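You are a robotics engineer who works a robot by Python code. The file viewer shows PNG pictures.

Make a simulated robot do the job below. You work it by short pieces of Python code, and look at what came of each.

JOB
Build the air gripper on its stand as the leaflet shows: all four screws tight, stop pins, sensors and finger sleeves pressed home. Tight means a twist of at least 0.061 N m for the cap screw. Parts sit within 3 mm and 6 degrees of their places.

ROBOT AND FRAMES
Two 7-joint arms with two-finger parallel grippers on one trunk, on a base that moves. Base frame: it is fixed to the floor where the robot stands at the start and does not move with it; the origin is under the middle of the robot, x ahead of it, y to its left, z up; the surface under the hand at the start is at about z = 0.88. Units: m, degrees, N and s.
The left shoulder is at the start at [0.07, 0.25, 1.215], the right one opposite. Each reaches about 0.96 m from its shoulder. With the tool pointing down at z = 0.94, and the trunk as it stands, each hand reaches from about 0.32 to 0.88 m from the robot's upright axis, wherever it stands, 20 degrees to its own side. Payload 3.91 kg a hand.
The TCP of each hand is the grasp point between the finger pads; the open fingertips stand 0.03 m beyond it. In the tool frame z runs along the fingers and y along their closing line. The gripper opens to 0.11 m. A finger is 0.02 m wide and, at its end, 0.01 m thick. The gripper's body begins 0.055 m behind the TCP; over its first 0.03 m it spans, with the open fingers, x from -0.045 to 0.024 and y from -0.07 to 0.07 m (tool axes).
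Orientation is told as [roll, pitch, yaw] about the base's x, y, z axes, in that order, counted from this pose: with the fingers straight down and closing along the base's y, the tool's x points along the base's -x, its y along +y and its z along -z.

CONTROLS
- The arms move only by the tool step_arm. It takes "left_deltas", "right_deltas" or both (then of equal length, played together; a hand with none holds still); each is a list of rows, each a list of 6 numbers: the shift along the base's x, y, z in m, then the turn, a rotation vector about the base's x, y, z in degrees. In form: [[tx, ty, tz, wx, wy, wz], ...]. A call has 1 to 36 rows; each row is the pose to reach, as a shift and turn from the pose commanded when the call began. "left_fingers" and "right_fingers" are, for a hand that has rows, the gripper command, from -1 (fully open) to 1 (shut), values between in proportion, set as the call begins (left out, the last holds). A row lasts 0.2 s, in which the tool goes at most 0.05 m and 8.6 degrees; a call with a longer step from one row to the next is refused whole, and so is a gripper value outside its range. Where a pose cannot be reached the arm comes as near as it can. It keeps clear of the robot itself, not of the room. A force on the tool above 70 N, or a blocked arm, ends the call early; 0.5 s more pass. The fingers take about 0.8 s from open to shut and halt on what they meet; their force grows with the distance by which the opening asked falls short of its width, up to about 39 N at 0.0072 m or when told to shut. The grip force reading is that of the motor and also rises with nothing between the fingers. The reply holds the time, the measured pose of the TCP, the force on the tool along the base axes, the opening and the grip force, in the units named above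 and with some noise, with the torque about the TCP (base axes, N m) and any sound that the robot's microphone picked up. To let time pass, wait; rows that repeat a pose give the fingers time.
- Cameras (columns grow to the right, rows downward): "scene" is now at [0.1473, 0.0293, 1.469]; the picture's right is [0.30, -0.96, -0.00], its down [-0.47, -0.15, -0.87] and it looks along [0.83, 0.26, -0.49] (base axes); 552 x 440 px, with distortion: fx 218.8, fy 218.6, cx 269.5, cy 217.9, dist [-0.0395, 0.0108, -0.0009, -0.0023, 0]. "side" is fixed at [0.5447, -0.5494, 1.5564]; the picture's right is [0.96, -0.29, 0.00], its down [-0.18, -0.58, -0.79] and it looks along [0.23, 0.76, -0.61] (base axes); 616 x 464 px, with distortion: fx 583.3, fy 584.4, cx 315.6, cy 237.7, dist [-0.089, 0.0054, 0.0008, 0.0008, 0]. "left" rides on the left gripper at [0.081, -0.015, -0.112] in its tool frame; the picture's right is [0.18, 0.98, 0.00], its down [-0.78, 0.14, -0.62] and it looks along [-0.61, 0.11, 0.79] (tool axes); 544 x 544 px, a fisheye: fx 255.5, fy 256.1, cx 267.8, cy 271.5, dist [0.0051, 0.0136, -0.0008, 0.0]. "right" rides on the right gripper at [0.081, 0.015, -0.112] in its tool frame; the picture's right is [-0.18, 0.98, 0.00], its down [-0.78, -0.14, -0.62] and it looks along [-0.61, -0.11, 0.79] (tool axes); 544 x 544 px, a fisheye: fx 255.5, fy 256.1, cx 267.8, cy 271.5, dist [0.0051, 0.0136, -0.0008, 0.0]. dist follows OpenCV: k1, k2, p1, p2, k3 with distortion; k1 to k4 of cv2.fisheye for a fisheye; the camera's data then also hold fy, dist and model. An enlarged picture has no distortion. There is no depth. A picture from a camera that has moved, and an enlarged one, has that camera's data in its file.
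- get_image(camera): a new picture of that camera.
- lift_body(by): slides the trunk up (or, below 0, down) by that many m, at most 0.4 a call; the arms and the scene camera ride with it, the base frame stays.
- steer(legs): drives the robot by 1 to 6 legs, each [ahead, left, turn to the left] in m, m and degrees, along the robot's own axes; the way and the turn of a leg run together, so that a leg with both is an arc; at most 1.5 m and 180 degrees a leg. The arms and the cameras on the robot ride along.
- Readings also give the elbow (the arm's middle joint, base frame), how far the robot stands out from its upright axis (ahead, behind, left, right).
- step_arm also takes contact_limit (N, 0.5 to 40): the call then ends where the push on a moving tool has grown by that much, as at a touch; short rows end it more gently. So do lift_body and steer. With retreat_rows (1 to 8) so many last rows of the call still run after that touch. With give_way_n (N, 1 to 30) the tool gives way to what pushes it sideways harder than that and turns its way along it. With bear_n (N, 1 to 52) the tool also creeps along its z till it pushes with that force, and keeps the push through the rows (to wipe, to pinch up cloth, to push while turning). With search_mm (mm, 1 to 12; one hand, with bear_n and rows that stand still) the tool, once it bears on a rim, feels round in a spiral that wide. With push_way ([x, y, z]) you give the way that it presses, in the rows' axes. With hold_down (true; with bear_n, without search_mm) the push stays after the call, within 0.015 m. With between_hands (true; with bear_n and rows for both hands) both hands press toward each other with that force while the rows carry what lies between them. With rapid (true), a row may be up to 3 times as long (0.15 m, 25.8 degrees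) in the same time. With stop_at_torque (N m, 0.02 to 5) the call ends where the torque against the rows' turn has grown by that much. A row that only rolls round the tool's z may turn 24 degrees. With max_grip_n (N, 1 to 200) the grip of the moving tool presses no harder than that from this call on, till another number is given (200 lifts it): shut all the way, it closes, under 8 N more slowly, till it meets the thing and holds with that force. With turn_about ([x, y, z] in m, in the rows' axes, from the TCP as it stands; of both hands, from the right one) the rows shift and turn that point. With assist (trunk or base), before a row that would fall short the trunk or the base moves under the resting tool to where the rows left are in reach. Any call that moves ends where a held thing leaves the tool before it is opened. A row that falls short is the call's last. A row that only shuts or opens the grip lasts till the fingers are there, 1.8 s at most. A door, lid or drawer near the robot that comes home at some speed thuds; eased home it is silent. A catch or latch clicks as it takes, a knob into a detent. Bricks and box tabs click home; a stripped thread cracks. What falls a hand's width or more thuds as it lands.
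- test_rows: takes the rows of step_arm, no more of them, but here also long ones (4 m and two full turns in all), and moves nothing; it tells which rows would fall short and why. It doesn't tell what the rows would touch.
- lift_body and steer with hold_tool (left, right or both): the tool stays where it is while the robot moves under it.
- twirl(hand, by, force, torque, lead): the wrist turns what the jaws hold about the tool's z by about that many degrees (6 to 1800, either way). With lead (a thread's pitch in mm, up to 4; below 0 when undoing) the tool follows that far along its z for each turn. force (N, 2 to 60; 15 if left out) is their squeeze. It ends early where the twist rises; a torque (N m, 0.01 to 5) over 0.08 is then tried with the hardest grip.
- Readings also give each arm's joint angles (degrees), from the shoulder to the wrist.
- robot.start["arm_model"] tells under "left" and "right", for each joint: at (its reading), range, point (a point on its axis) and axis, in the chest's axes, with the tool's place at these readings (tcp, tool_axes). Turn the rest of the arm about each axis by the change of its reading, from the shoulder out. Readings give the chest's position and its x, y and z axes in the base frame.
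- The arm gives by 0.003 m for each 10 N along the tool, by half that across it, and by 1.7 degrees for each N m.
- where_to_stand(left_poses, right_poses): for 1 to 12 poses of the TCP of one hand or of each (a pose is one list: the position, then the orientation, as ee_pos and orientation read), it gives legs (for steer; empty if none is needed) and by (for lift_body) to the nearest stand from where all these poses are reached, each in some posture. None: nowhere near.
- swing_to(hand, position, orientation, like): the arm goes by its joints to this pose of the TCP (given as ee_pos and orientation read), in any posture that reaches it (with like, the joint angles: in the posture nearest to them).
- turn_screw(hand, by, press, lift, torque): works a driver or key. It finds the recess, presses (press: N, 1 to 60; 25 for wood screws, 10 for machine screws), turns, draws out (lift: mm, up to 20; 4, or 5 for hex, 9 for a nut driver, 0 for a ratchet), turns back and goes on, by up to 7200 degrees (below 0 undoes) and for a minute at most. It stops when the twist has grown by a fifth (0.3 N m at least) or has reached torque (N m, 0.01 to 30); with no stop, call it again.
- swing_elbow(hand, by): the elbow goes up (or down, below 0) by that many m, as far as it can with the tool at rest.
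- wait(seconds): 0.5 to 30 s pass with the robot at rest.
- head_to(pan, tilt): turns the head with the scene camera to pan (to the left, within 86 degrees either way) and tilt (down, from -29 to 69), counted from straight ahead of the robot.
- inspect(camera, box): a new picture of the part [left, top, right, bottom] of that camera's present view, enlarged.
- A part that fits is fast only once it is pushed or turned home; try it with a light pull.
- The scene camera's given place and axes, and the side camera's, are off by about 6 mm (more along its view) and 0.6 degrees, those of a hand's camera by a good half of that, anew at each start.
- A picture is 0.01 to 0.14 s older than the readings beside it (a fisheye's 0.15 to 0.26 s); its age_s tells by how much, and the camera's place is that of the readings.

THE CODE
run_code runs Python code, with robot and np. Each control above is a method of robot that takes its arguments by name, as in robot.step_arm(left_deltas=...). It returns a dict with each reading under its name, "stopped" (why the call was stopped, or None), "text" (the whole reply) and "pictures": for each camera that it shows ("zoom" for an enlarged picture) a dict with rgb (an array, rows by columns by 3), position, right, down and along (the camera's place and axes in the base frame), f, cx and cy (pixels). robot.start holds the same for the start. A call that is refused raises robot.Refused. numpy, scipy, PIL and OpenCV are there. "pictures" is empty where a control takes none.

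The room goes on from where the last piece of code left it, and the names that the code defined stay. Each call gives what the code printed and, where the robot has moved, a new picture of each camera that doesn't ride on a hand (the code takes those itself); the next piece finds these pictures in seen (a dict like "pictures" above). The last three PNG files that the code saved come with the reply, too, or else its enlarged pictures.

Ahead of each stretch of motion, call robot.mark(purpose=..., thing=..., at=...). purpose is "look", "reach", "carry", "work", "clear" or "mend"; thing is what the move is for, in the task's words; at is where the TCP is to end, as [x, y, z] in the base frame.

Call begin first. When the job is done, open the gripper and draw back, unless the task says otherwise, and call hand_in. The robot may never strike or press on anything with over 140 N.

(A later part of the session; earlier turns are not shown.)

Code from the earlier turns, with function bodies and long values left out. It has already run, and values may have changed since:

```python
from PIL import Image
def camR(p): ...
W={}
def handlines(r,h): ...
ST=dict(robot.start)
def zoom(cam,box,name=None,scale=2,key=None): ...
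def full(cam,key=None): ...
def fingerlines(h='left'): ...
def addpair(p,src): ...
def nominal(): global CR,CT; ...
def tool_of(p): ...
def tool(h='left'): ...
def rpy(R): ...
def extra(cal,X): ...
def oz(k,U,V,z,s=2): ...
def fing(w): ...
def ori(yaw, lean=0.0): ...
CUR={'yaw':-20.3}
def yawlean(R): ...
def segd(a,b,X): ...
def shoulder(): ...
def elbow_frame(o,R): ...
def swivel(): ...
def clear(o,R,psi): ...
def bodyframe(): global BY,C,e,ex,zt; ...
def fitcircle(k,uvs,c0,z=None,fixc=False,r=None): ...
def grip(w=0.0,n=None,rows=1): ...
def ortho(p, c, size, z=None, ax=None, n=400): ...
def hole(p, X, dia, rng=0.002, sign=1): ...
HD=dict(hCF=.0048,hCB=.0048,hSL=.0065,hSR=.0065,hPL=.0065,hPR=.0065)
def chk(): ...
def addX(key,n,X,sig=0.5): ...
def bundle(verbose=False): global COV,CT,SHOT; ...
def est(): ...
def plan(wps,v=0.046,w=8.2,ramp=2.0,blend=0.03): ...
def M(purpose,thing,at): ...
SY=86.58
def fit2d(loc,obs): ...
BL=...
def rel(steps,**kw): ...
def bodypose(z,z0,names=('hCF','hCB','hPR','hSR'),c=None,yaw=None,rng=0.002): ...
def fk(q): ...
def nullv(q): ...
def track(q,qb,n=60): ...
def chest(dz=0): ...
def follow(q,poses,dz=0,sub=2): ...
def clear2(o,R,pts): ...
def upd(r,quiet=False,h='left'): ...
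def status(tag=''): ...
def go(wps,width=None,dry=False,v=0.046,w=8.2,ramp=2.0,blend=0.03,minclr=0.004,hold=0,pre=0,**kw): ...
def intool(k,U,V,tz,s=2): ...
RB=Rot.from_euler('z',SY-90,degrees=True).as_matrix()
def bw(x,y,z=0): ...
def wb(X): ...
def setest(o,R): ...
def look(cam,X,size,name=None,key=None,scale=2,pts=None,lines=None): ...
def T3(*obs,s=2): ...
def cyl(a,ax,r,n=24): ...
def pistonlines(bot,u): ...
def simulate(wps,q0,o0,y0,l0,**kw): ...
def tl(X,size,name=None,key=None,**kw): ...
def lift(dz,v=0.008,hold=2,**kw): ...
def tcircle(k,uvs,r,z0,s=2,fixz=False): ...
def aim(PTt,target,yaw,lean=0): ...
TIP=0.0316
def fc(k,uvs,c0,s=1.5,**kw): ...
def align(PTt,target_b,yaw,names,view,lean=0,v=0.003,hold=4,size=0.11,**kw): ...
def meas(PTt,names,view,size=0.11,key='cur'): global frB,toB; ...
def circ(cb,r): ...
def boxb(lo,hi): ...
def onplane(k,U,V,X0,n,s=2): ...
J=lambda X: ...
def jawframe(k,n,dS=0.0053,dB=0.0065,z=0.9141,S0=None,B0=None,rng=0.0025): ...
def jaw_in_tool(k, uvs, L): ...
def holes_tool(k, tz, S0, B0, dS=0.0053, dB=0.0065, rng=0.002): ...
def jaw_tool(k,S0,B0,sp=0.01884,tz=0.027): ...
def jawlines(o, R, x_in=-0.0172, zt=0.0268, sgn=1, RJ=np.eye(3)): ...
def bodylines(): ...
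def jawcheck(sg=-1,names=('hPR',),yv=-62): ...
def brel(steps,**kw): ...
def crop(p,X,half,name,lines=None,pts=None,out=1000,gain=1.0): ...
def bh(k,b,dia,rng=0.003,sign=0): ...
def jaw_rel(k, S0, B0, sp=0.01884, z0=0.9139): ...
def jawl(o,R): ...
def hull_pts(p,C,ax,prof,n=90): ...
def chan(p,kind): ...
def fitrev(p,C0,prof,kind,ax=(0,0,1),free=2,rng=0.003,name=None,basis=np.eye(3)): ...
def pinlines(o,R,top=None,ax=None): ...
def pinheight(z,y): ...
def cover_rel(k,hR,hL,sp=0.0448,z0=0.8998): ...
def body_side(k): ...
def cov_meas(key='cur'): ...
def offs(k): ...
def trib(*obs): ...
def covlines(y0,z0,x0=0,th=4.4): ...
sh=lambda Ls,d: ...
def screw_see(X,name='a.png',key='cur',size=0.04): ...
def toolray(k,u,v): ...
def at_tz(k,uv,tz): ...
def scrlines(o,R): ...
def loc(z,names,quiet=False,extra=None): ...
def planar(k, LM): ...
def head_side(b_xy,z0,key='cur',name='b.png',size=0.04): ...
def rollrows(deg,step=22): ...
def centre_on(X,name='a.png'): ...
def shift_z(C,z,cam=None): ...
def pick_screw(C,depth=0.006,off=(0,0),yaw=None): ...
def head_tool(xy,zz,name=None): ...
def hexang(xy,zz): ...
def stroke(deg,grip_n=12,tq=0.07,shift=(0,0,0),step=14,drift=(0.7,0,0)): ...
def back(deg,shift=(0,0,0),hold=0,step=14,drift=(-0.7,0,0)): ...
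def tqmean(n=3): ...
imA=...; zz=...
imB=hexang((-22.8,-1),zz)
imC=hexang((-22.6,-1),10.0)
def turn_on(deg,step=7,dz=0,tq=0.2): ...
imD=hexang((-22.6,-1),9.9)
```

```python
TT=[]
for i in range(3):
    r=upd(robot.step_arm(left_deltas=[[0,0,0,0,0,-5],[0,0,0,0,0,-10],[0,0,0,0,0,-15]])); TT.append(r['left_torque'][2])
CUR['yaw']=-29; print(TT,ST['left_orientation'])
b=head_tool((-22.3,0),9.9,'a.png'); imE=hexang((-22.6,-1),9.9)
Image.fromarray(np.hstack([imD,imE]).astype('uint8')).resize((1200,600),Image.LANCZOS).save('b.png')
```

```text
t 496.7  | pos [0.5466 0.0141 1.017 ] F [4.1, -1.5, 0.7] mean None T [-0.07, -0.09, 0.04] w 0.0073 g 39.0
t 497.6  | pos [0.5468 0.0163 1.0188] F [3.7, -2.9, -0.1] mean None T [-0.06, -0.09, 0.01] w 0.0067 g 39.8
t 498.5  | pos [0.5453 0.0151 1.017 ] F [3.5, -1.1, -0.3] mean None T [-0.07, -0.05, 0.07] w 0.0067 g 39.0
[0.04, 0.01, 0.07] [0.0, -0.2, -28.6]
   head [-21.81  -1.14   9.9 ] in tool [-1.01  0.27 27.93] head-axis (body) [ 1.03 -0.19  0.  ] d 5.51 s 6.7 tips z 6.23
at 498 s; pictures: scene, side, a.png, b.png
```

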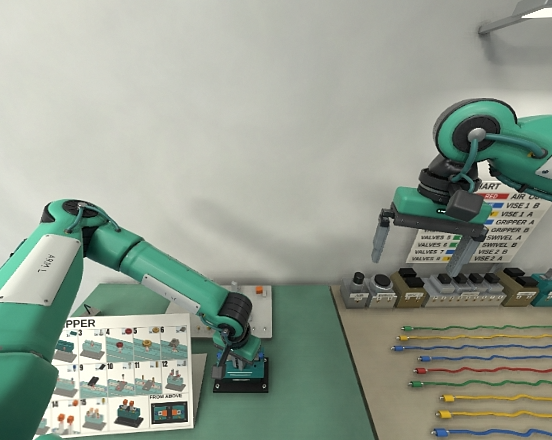

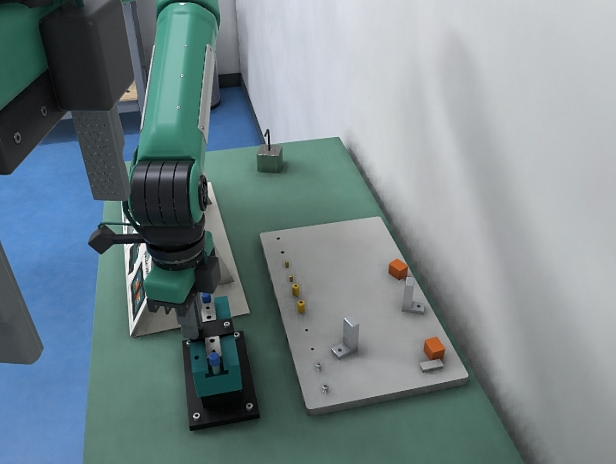

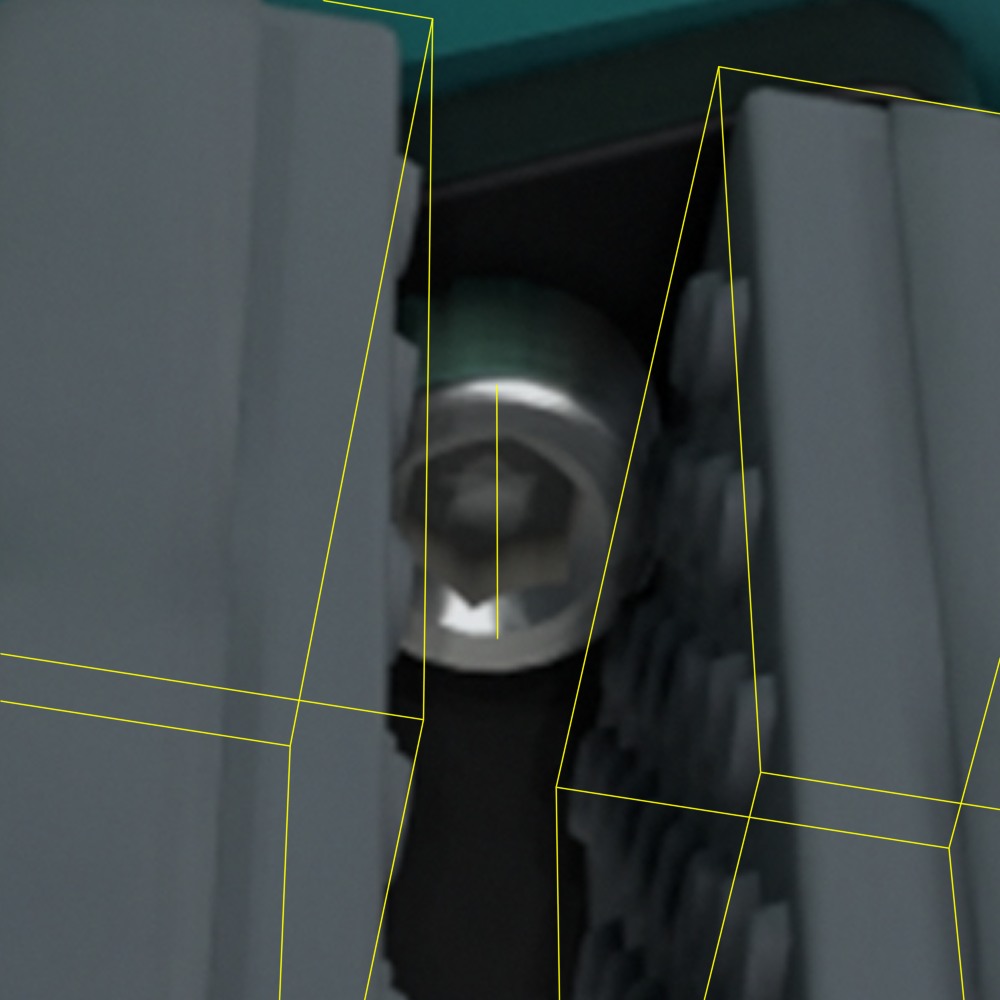

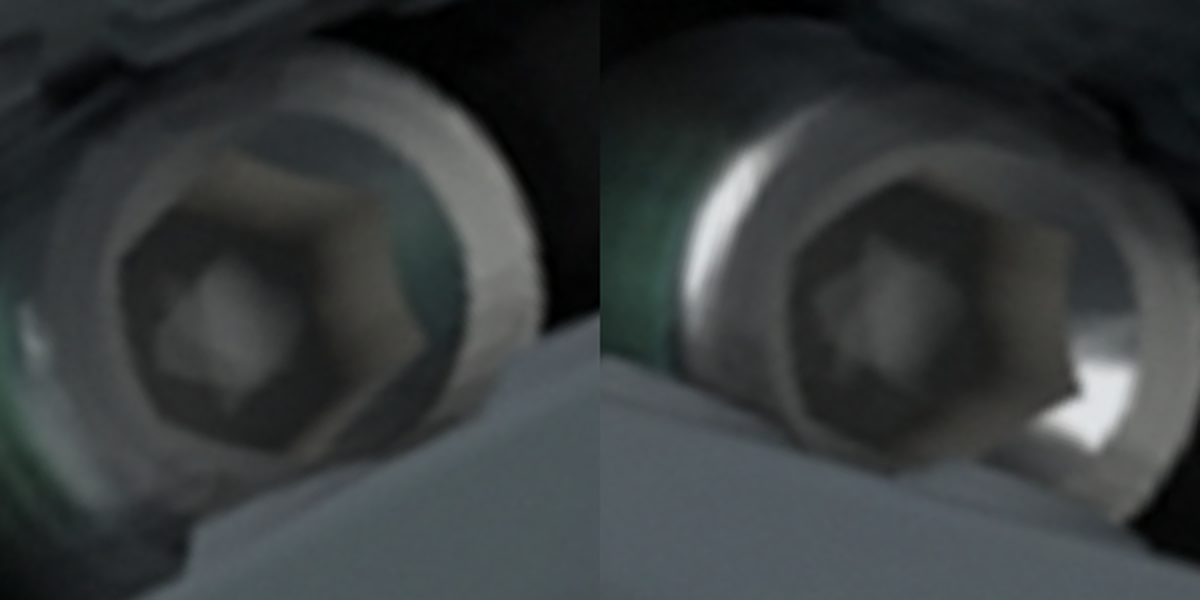

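```python
back(115,drift=(0.3,0,0)); CUR['yaw']=86
b=head_tool((-22.3,0),9.9,'a.png'); imF=hexang((-22.6,-1),9.9)
s=list(map(float,RB@np.array([b[0],0.6*b[1],0])*1e-3))
r=upd(robot.step_arm(left_deltas=[s+[0,0,0]]*3+[s+[0,0,-a] for a in (6,12,18)],left_fingers=1,max_grip_n=200)); TT=[r['left_torque'][2]]
for i in range(3):
    r=upd(robot.step_arm(left_deltas=[[0,0,0,0,0,-6],[0,0,0,0,0,-12]])); TT.append(r['left_torque'][2])
CUR['yaw']=32; print(TT,ST['left_orientation'])
b=head_tool((-22.3,0),9.9,'c.png'); imG=hexang((-22.6,-1),9.9)
Image.fromarray(np.hstack([imF,imG]).astype('uint8')).resize((1200,600),Image.LANCZOS).save('b.png')
```

```text
t 501.4  | pos [0.5457 0.015  1.0169] F [-0.3, 0.4, 2.4] mean None T [0.03, 0.0, 0.0] w 0.0137 g 0.0
  tool [0.5464 0.0137 1.0176] tipz 0.9876 yaw 86.51 lean 0.04 side 0.36 clr [0.062 0.075 0.344] J [  86   46 -115  125 -109   69   10]
   head [-22.35  -2.18   9.9 ] in tool [-0.62 -0.55 28.28] head-axis (body) [ 0.55  0.62 -0.  ] d 5.57 s 10.6 tips z 6.58
t 503.2  | pos [0.5469 0.0153 1.0172] F [2.4, 0.5, 0.3] mean None T [-0.05, -0.07, 0.1] w 0.0068 g 39.4
t 503.9  | pos [0.5472 0.0156 1.0172] F [0.0, -1.6, 0.3] mean None T [-0.04, -0.05, 0.11] w 0.0067 g 39.0
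t 504.6  | pos [0.5472 0.0156 1.0172] F [2.6, -0.3, -0.1] mean None T [-0.03, -0.06, 0.12] w 0.0068 g 39.1
t 505.3  | pos [0.5471 0.0153 1.0172] F [3.0, -1.9, 0.0] mean None T [-0.03, -0.06, 0.04] w 0.0068 g 38.7
[0.1, 0.11, 0.12, 0.04] [-0.2, 0.1, 32.5]
   head [-21.79  -1.28   9.9 ] in tool [-0.76  0.08 27.5 ] head-axis (body) [ 0.57  0.51 -0.  ] d 5.23 s 8.0 tips z 5.80
at 505 s; pictures: scene, side, a.png, c.png, b.png
```

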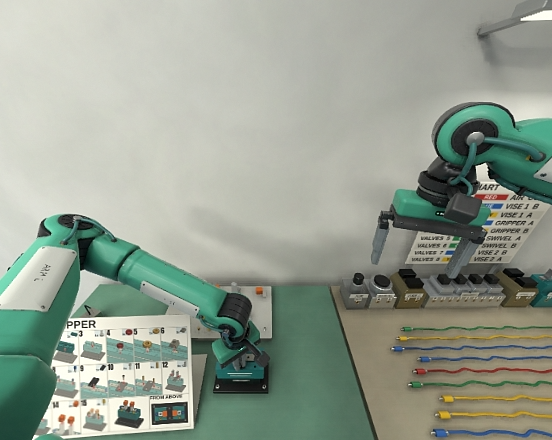

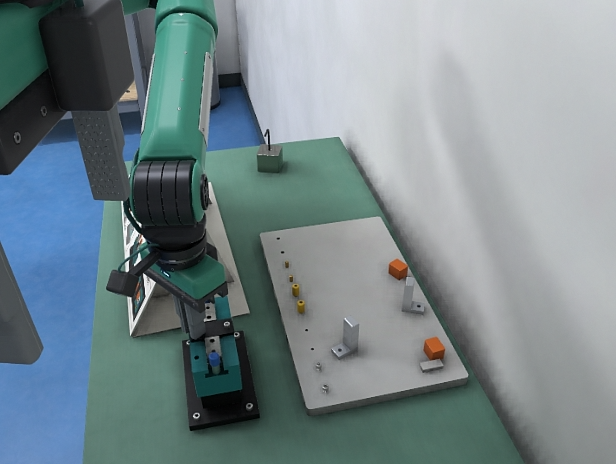

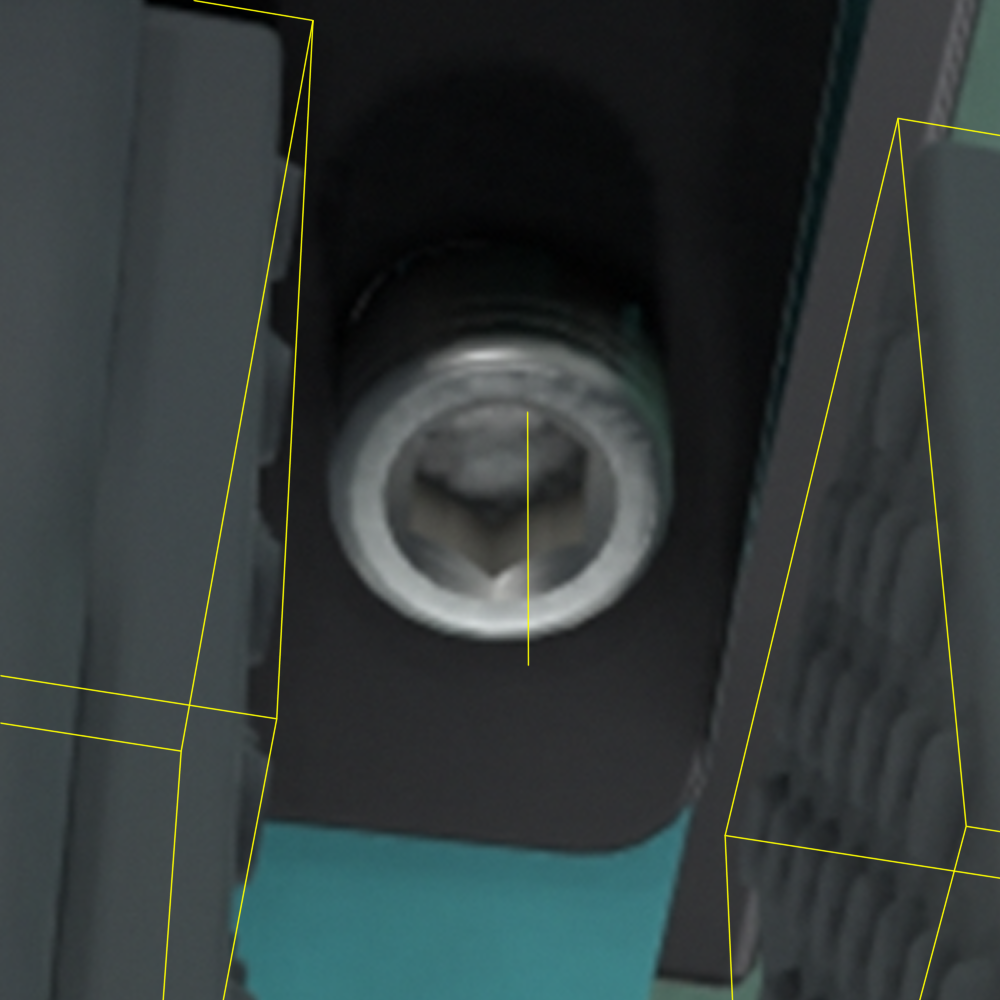

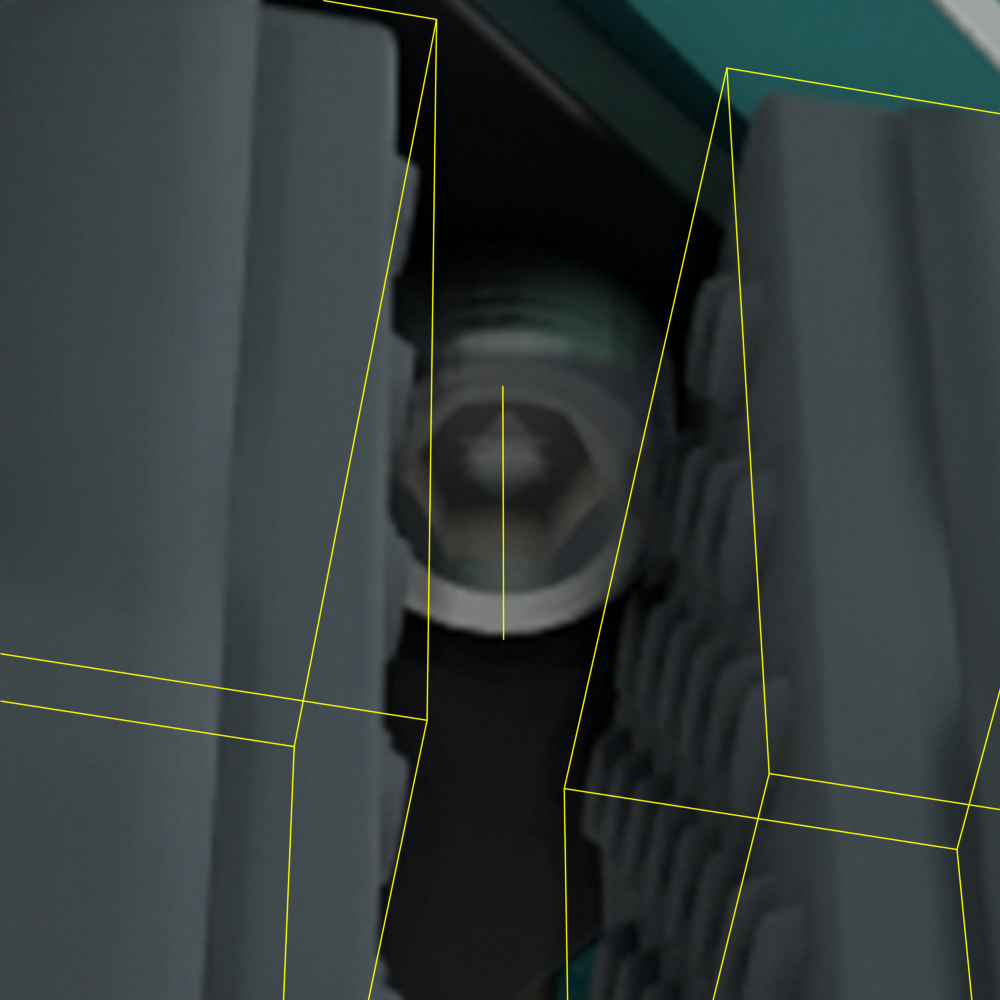

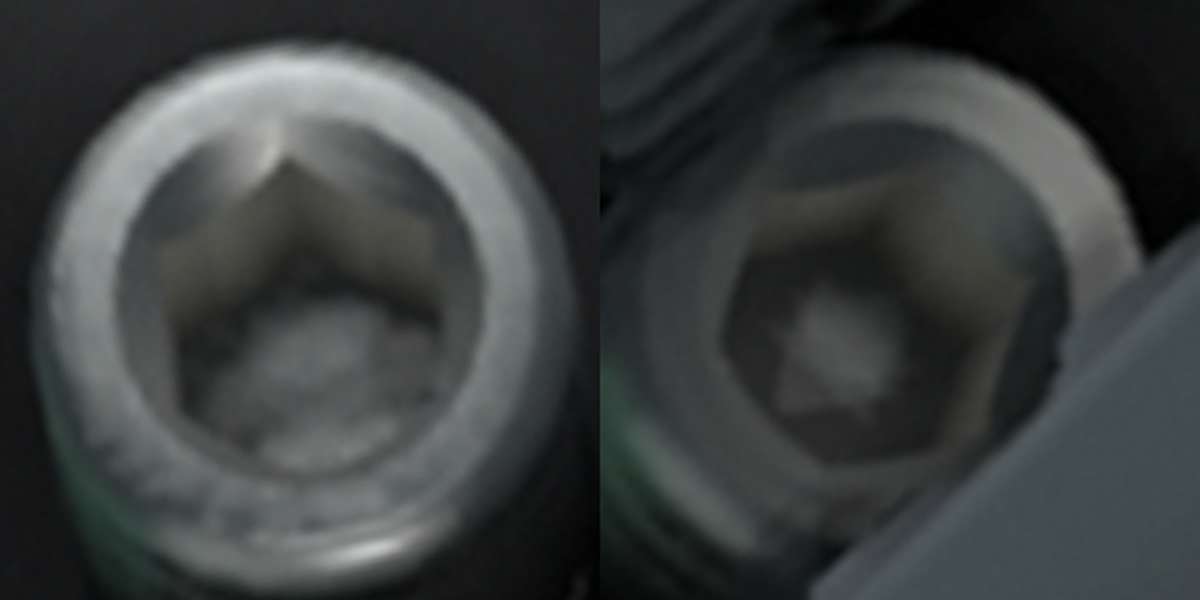

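```python
BL['sF']=np.array([-0.0223,0,0.0098]); BL['sB']=np.array([0.0225,0,0.0098]); HD['sB']=0.0055
print(W)
z=look('side',(np.array(W['d1'])+W['d2'])/2,0.08,'a.png','s_d',pts={'d1':W['d1'],'d2':W['d2']})
z=look('right',(np.array(W['d1'])+W['d2'])/2,0.16,'b.png','r_d',pts={'d1':W['d1'],'d2':W['d2']})
o,R=tool(); d1=np.array(W['d1'])
wps=[(o+[0,0,0.03],36,0),([0.66,0.03,1.05],70,0),([0.722,0.12,1.0],SY,0),(d1+[0,-0.001,TIP+0.012],SY,0)]
go(wps,dry=True,v=0.04,blend=[0.015,0.05,0.04])
```

```text
{'bBL': array([0.6098, 0.0801, 0.8952]), 'bBR': array([ 0.6017, -0.0555,  0.8951]), 'bFL': array([0.5378, 0.0845, 0.8953]), 'bFR': array([ 0.5299, -0.0512,  0.8947]), 'brass': array([ 0.835 , -0.0106,  0.9051]), 'covL': array([0.8901, 0.2247, 0.8993]), 'covR': array([0.8797, 0.1807, 0.8997]), 'd1': array([0.7231, 0.1763, 0.9059]), 'd2': array([0.7253, 0.2142, 0.9056]), 'f1h': array([ 0.7502, -0.0016,  0.9028]), 'hCB': array([0.8328, 0.0931, 0.9447]), 'hCF': array([0.788 , 0.0905, 0.9446]), 'hSL': array([0.7855, 0.1324, 0.9446]), 'hSR': array([0.7905, 0.0486, 0.9446]), 'jAb': array([0.81  , 0.2183, 0.9137]), 'jAs': array([0.8104, 0.1993, 0.9135]), 'jBb': array([0.8621, 0.2952, 0.9135]), 'jBs': array([0.8428, 0.2959, 0.9139]), 'pinL': array([ 0.5671, -0.0275,  0.9368]), 'pinS': array([0.5723, 0.0564, 0.9365]), 'pis': array([0.8998, 0.2883, 0.9348]), 'red': array([0.7665, 0.2005, 0.9027]), 's1': array([ 0.709 , -0.061 ,  0.9053]), 's2': array([ 0.7112, -0.0212,  0.9054]), 's3': array([0.7135, 0.0174, 0.9067]), 's4': array([0.7158, 0.057 , 0.9069]), 'sen1': array([0.7185, 0.0984, 0.9166]), 'sen2': array([0.7208, 0.1384, 0.9168]), 'st1': array([0.7276, 0.2552, 0.9247]), 'st2': array([0.73  , 0.2968, 0.9247]), 'tBL': array([0.5993, 0.0682, 0.9295]), 'tBR': array([ 0.5927, -0.0425,  0.9299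]), 'tFL': array([0.5469, 0.0712, 0.9293]), 'tFR': array([ 0.5404, -0.0393,  0.9303]), 'wedge': array([0.7725, 0.2742, 0.9077]), 'hPL': array([0.807 , 0.1502, 0.9306]), 'hPR': array([0.8139, 0.0335, 0.9306]), 'f2h': array([0.9008, 0.0491, 0.9028]), 'hPR5': array([ 0.5646, -0.0435,  0.9798]), 'hSR5': array([ 0.5431, -0.0259,  0.9939])}
rows 12 min clr arm/hand/wall [0.043 0.044 0.176] reach 0.535 joint margin [ 76.  68.  27.  18.  57.  47. 130.]
every row is in reach
at 505 s; pictures: scene, side, a.png, b.png
```

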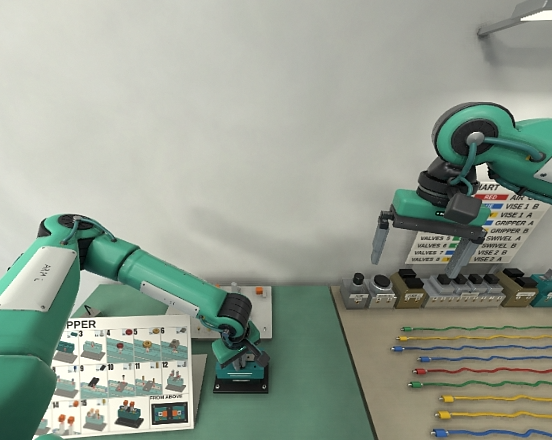

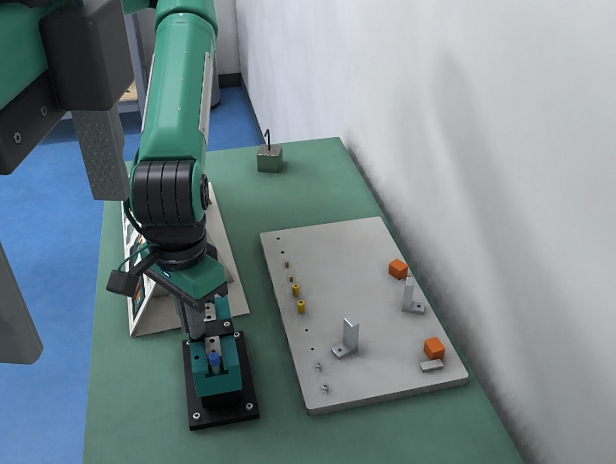

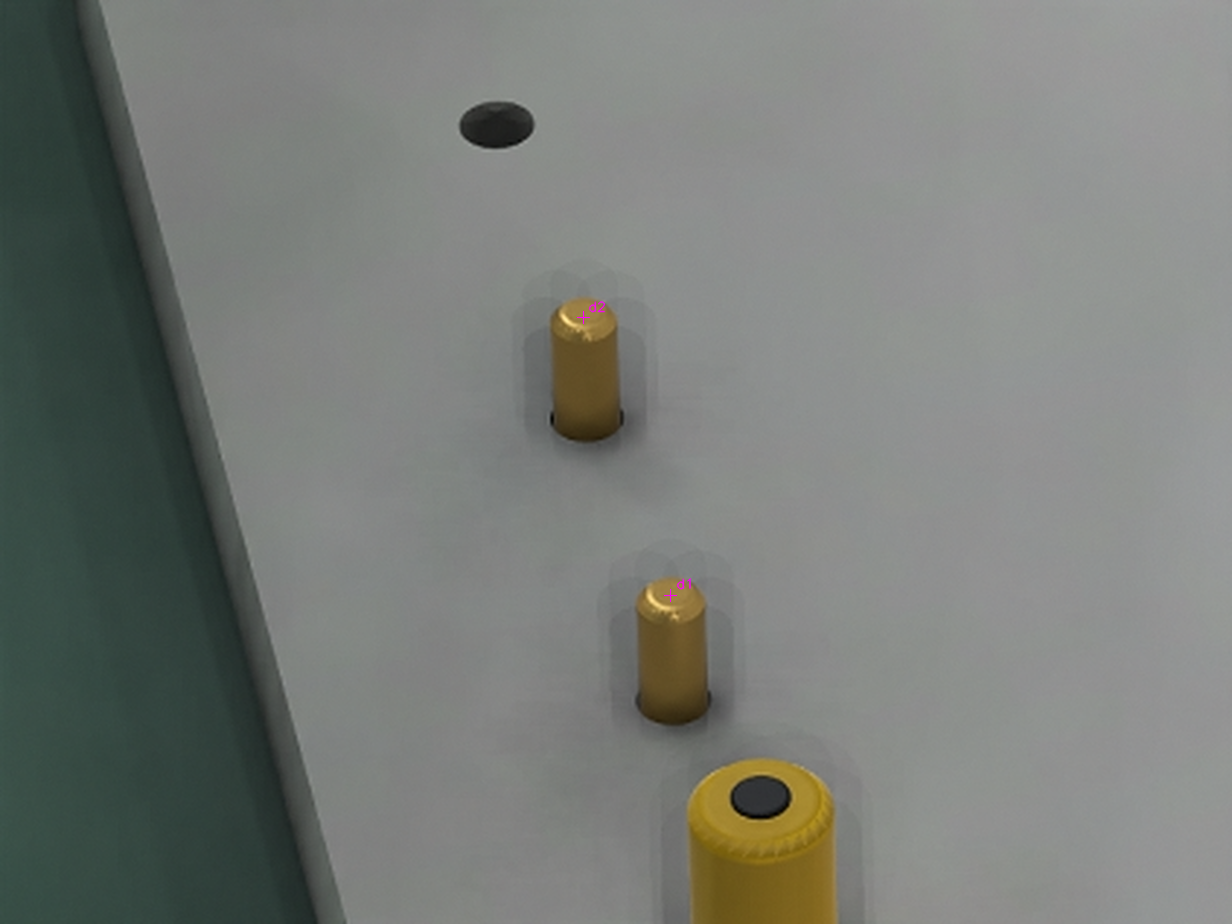

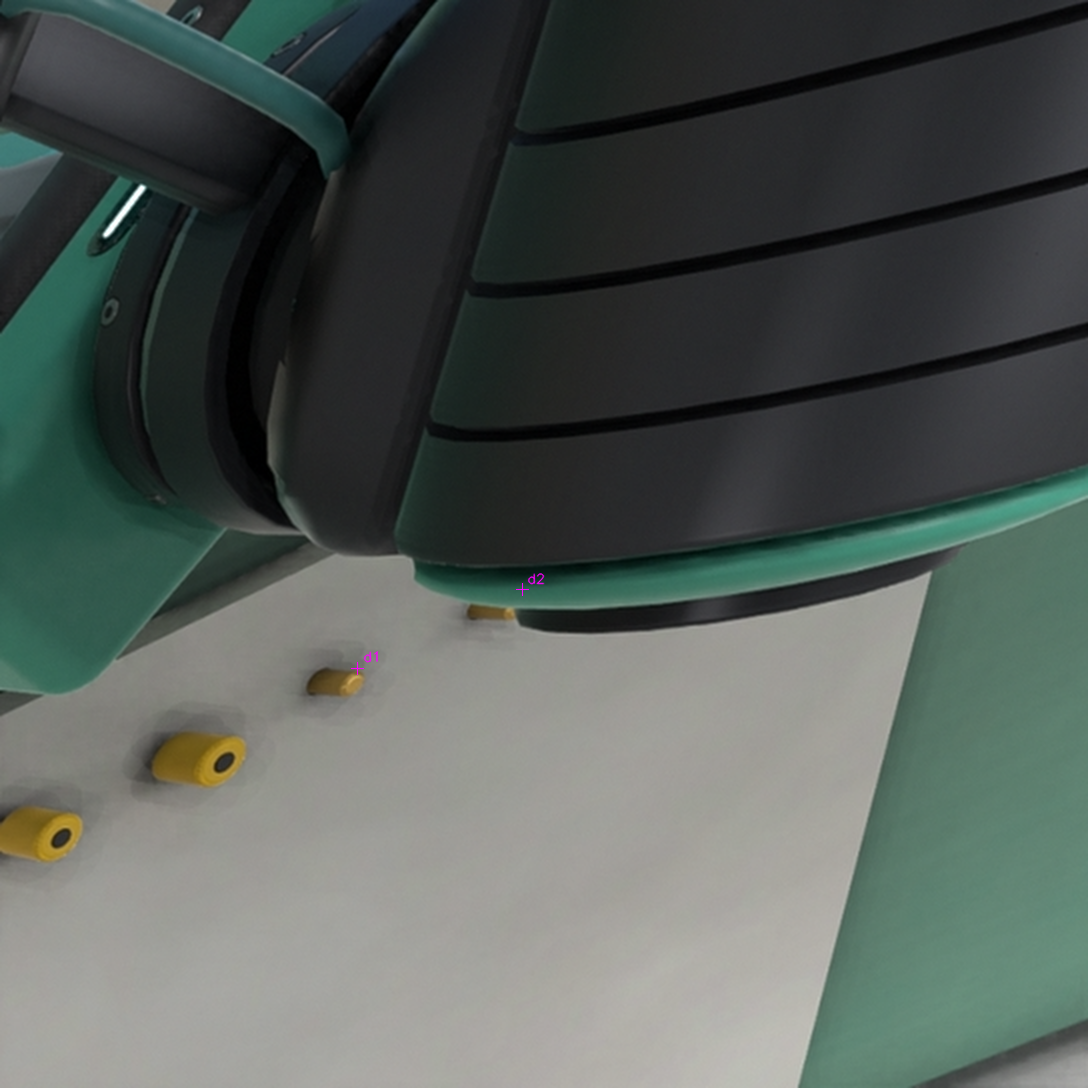

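```python
M('clear','cap screw',o+[0,0,0.03])
d1=np.array([0.7231,0.1753,0.9068])
g=d1+[0,0,TIP+0.008]
M('reach','dowel',g)
wps=[(o+[0,0,0.03],36,0),([0.66,0.03,1.05],70,0),([0.722,0.13,1.0],SY,0),(g+[0,0,0.02],SY,0),(g,SY,0)]
go(wps,width=0.015,pre=2,v=0.03,ramp=3,blend=[0.015,0.05,0.04,0.015],hold=4,max_grip_n=200)
DPROF=[(0.002,0),(0.003,-0.001),(0.003,-0.012)]
z=look('left',d1,0.05,None,'cur'); C,s=fitrev(z,d1,DPROF,'yellow',name='a.png'); print(C,s)
o,R=tool(); print('in tool',(C-o)@R*1e3)
zs=look('side',d1+[0,0,0.005],0.06,'b.png','s',lines=fingerlines())
```

```text
t 509.9  | pos [0.7227 0.1769 0.9484] F [0.4, 0.2, -0.4] mean [-0.1, 0.16, -0.05] T [-0.01, 0.02, -0.01] w 0.0154 g 0.1
  tool [0.7221 0.1766 0.9466] tipz 0.9166 yaw 86.44 lean -0.11 side 0.21 clr [0.04  0.08  0.178] J [  85   60 -119   98  -98   57  -32]
   miss mm [-1.    1.3   0.23]
[0.722  0.1752 0.9068] 4.613431299812013
in tool [ 1.3064 -0.1596 39.8303]
at 510 s; pictures: scene, side, a.png, b.png
```

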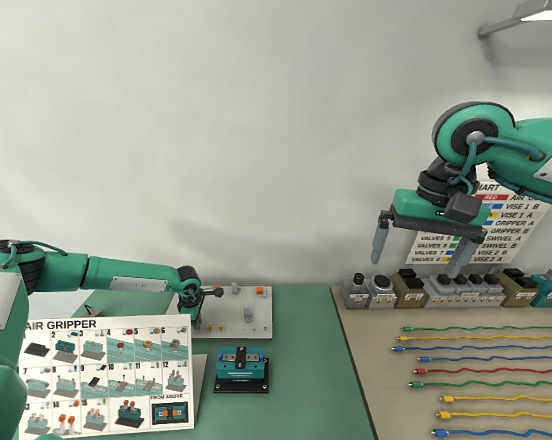

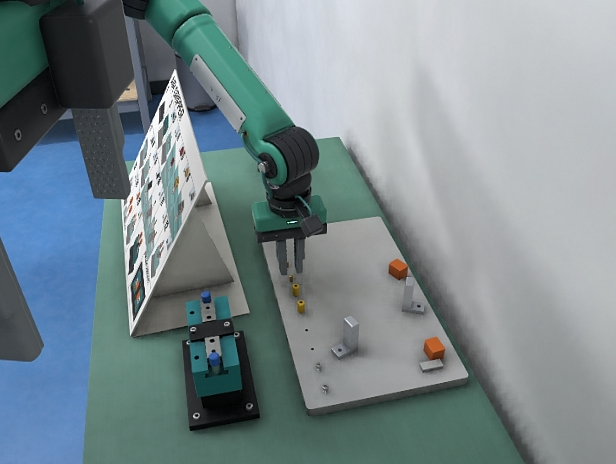

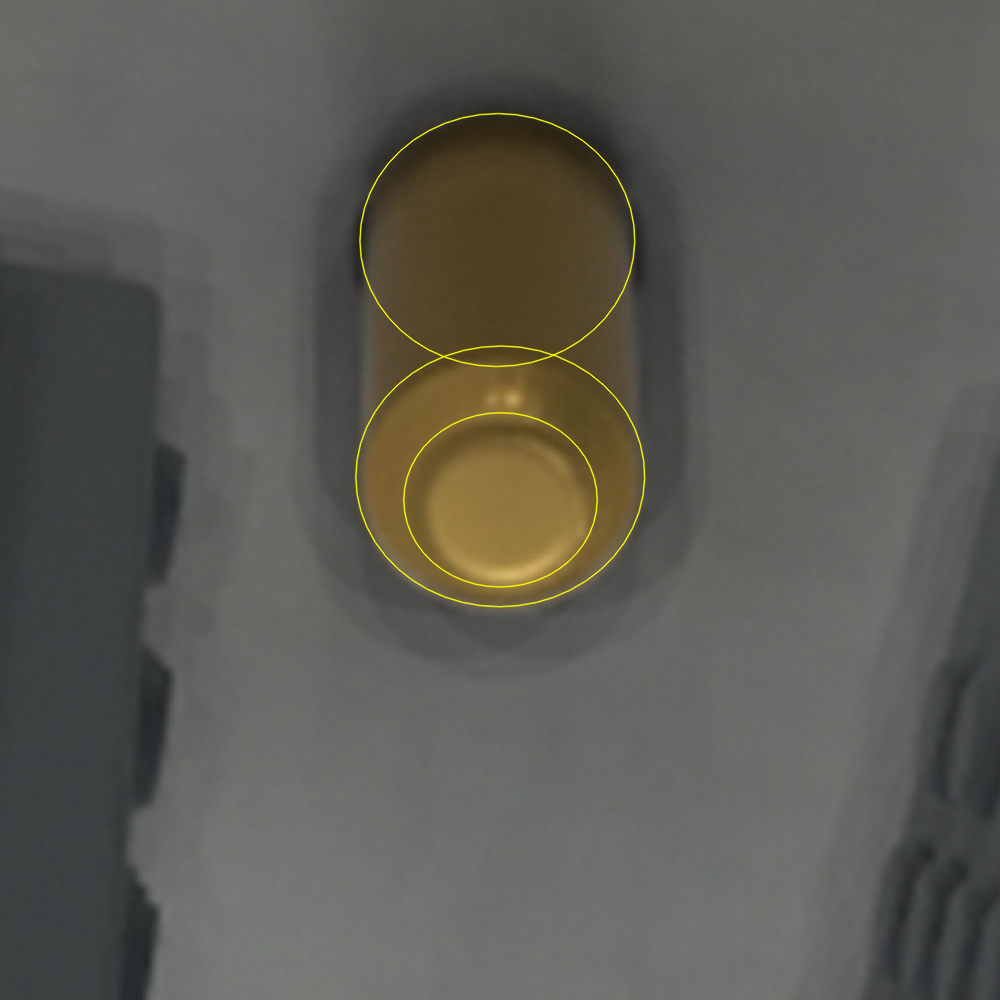

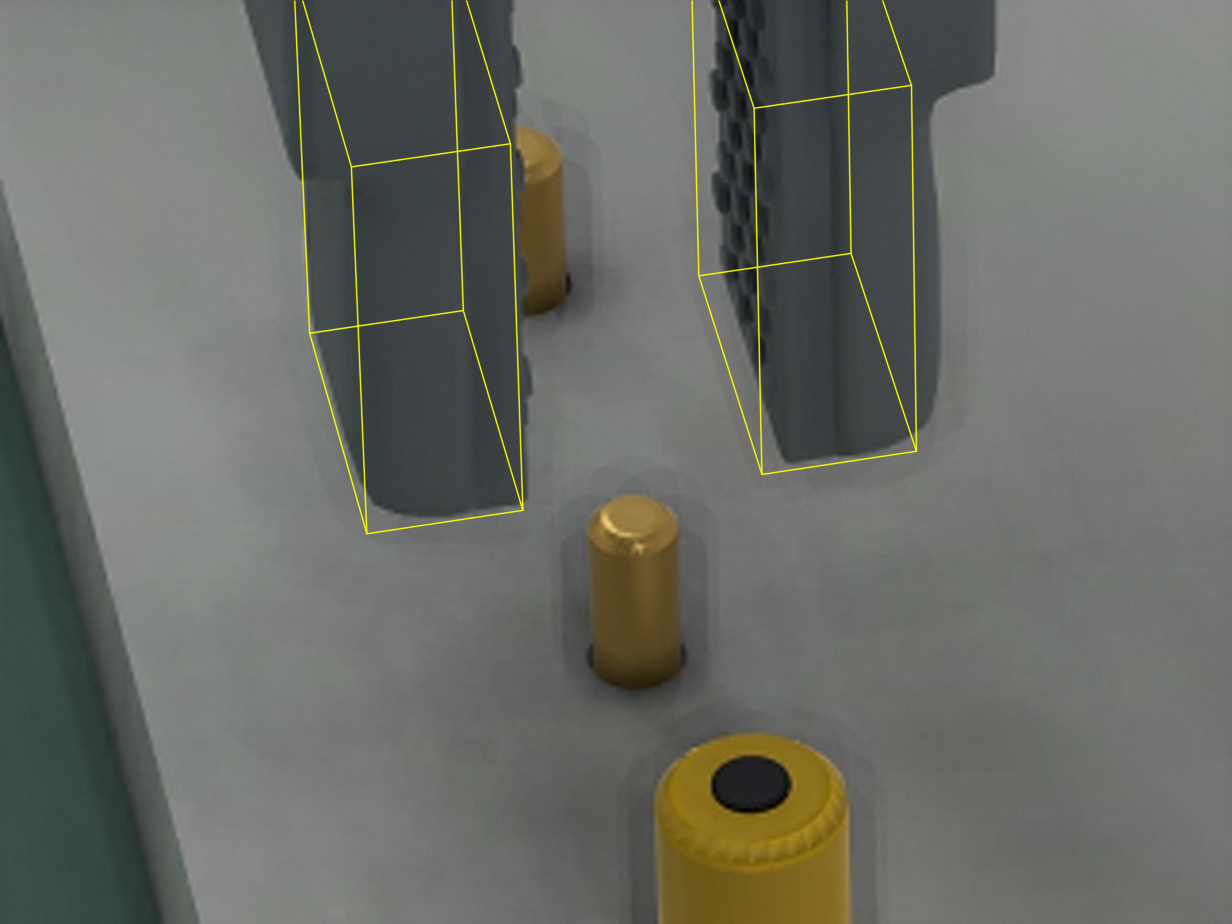

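```python
look('side',bw(0,0,5),0.15,None,'sB')
for n in ['hSL','hSR','jRs','jRb','jLs','jLb']: print(n,bh('sB',BL[n]*1e3,HD[n]))
look('scene',bw(0,0,5),0.15,'c.png','cB')
for n in ['hSL','hSR','jRs','jRb','jLs','jLb']: print(n,bh('cB',BL[n]*1e3,HD[n]))
g=C+[0,0,TIP-0.007]; M('reach','dowel',g)
go([(g,SY,0)],v=0.006,hold=4)
z=look('left',C,0.05,None,'cur'); C,s=fitrev(z,C,DPROF,'yellow',name='a.png'); print(C,s)
o,R=tool(); print('in tool',(C-o)@R*1e3)
zs=look('side',C,0.05,'b.png','s',lines=fingerlines())
```

```text
hSL (array([-22.46,  41.86,   0.  ]), np.float64(6.5), np.float64(11.3))
hSR (array([-22.46, -42.23,   0.  ]), np.float64(6.51), np.float64(11.5))
jRs (array([  0.16, -40.58,   4.7 ]), np.float64(5.7), np.float64(11.1))
jRb (array([  0.17, -21.66,   4.7 ]), np.float64(6.87), np.float64(12.6))
jLs (array([ 0.1 , 41.71,  4.7 ]), np.float64(5.56), np.float64(11.1))
jLb (array([-0.03, 22.67,  4.7 ]), np.float64(6.75), np.float64(11.9))
hSL (array([-21.67,  40.86,   0.  ]), np.float64(6.5), np.float64(9.8))
hSR (array([-21.72, -43.11,   0.  ]), np.float64(6.51), np.float64(9.6))
jRs (array([  1.09, -41.72,   4.7 ]), np.float64(5.47), np.float64(9.9))
jRb (array([  1.04, -22.73,   4.7 ]), np.float64(6.63), np.float64(10.6))
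jLs (array([ 1.02, 40.52,  4.7 ]), np.float64(5.45), np.float64(10.8))
jLb (array([ 0.87, 21.54,  4.7 ]), np.float64(6.62), np.float64(10.8))
t 511.8  | pos [0.7235 0.1774 0.9323] F [0.1, -0.1, -0.1] mean [0.27, -0.21, -0.08] T [0.01, 0.01, 0.01] w 0.0154 g 0.0
  tool [0.7228 0.1747 0.9308] tipz 0.9008 yaw 86.47 lean -0.04 side 0.25 clr [0.035 0.081 0.177] J [  84   59 -121   97  -98   55  -32]
   miss mm [ 0.75 -0.49 -0.57]
[0.7223 0.1748 0.9068] 4.606629384455311
in tool [-0.1108  0.3528 24.0325]
at 512 s; pictures: scene, side, c.png, a.png, b.png
```

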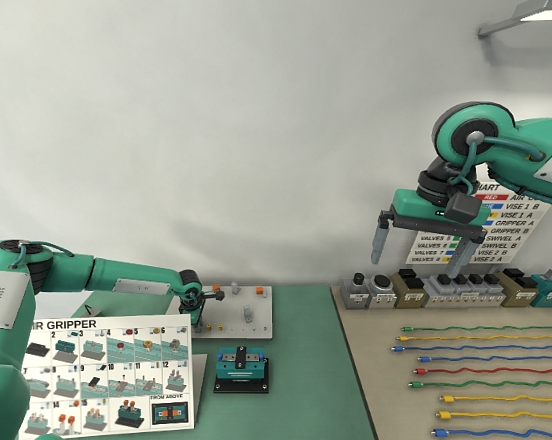

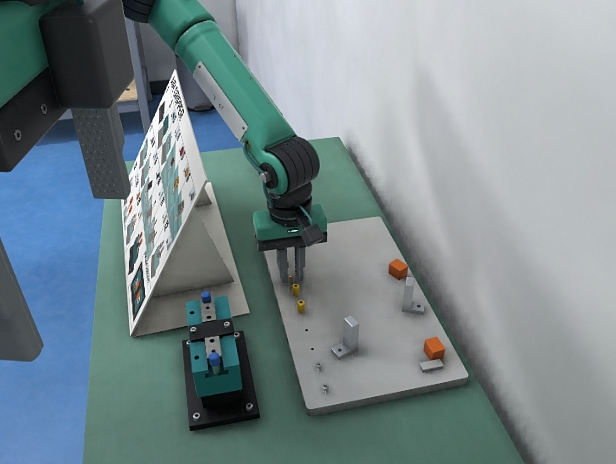

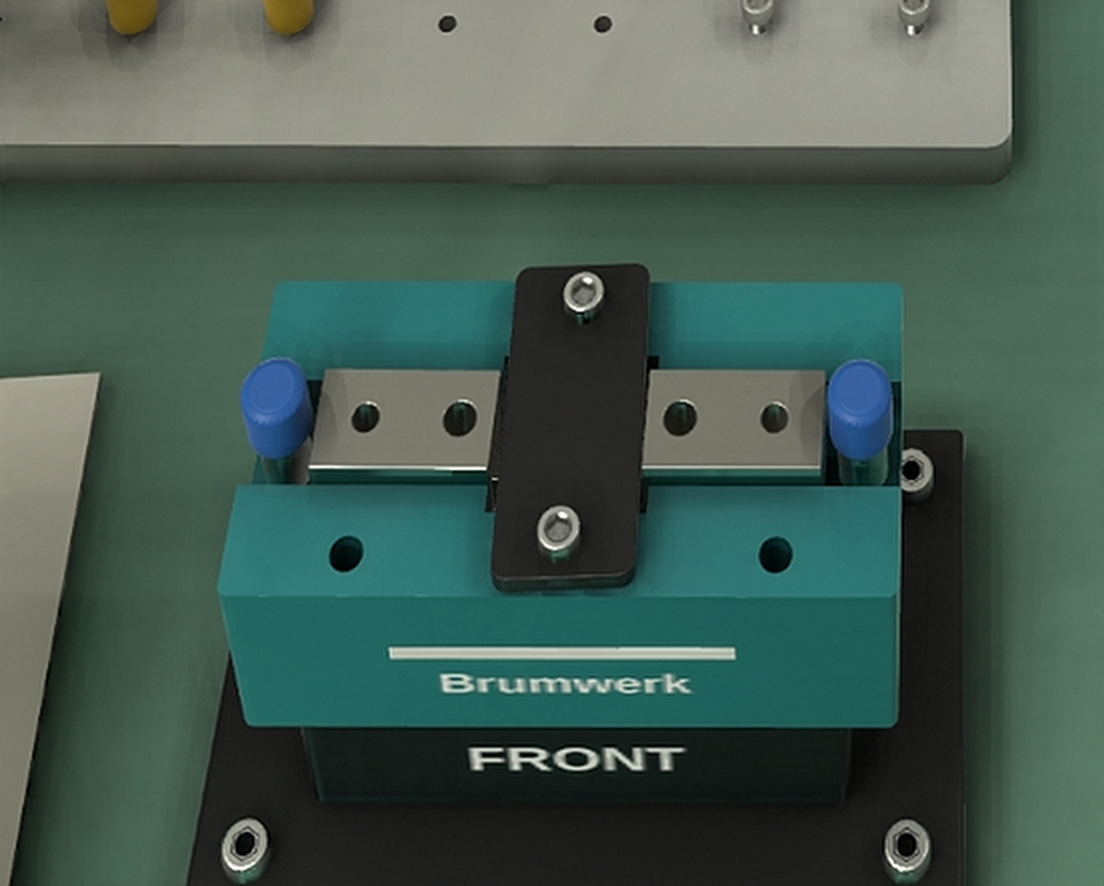

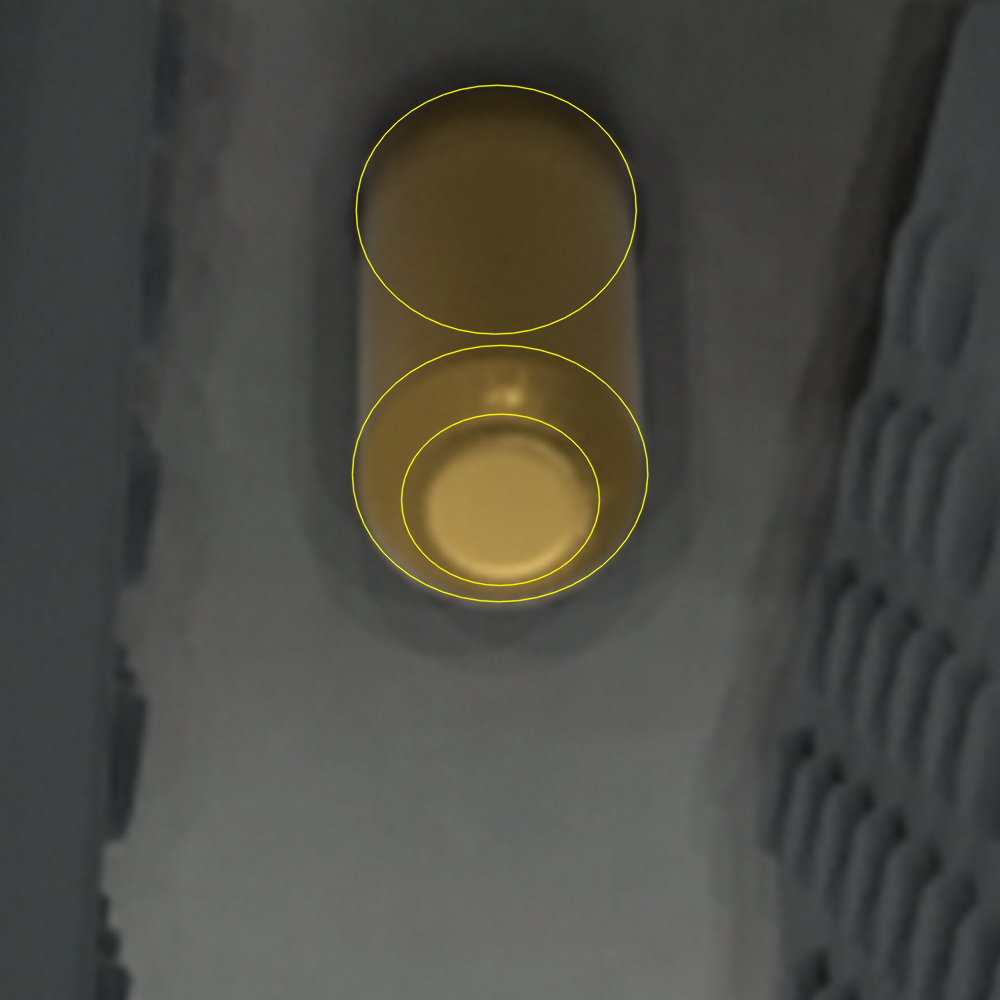

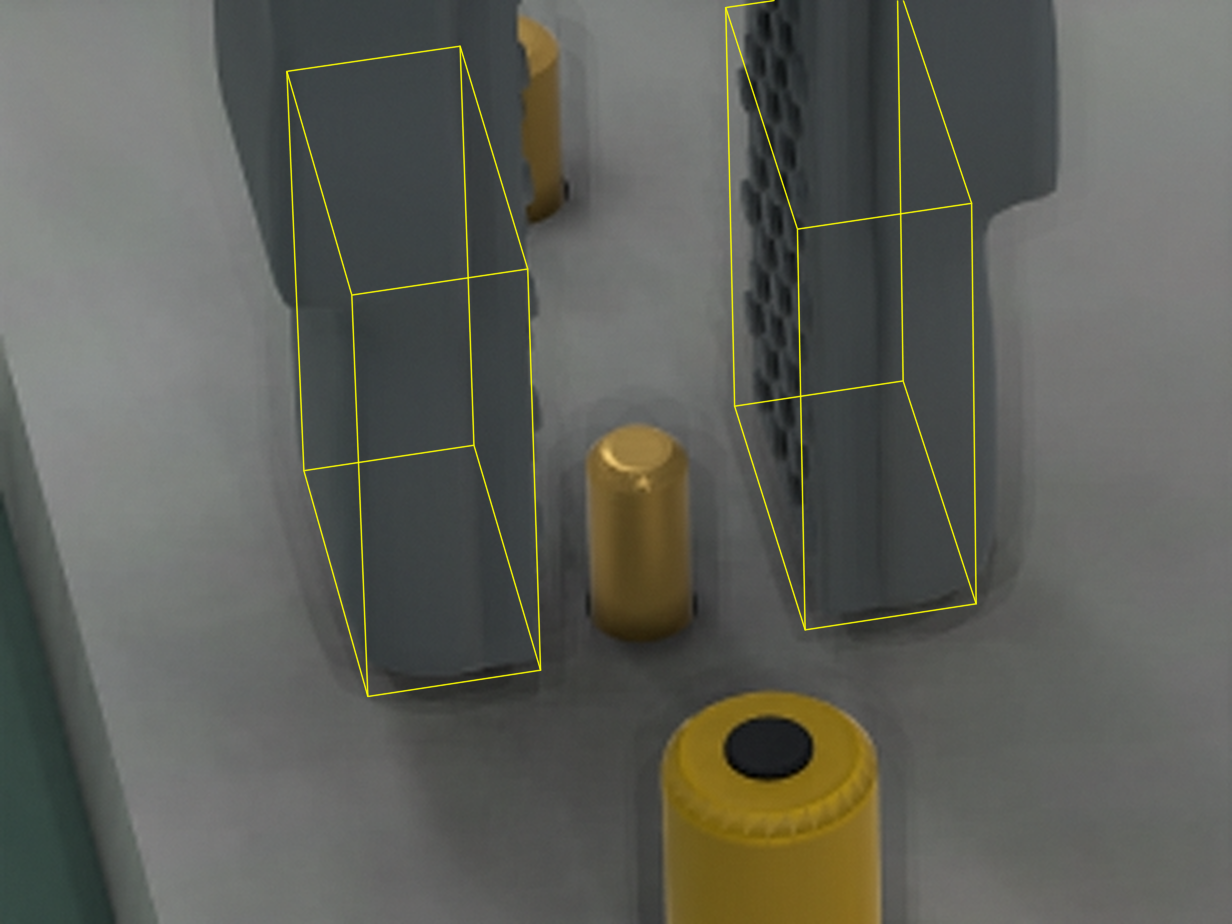

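```python
grip(0,20)
M('carry','dowel',aim([0,0,0.046],bw(0,22.8,10),SY))
lift(0.022,v=0.006,hold=2)
z=tl([0,0,0.035],0.04,'a.png','cur')
o,R=tool(); zs=look('side',o+R[:,2]*0.035,0.05,'b.png','s')
zc=look('scene',o+R[:,2]*0.035,0.06,'c.png','c')
```

```text
t 513.0  | pos [0.7233 0.1774 0.932 ] F [-1.4, -1.9, 1.1] mean [0.09, -0.26, 0.32] T [-0.05, 0.05, -0.02] w 0.0046 g 20.0
  tool [0.7234 0.1752 0.9312] tipz 0.9012 yaw 86.43 lean -0.20 side -0.13 clr [0.035 0.081 0.177] J [  84   59 -121   97  -99   55  -32]
t 514.9  | pos [0.7224 0.1774 0.9532] F [0.1, -0.6, -0.2] mean [-0.14, 0.11, 0.15] T [0.01, -0.03, -0.04] w 0.0046 g 20.8
  tool [0.7236 0.1754 0.9538] tipz 0.9238 yaw 86.42 lean -0.15 side -0.09 clr [0.045 0.081 0.177] J [  86   60 -120   99  -98   57  -32]
   miss mm [0.22 0.2  0.58]
at 515 s; pictures: scene, side, a.png, b.png, c.png
```

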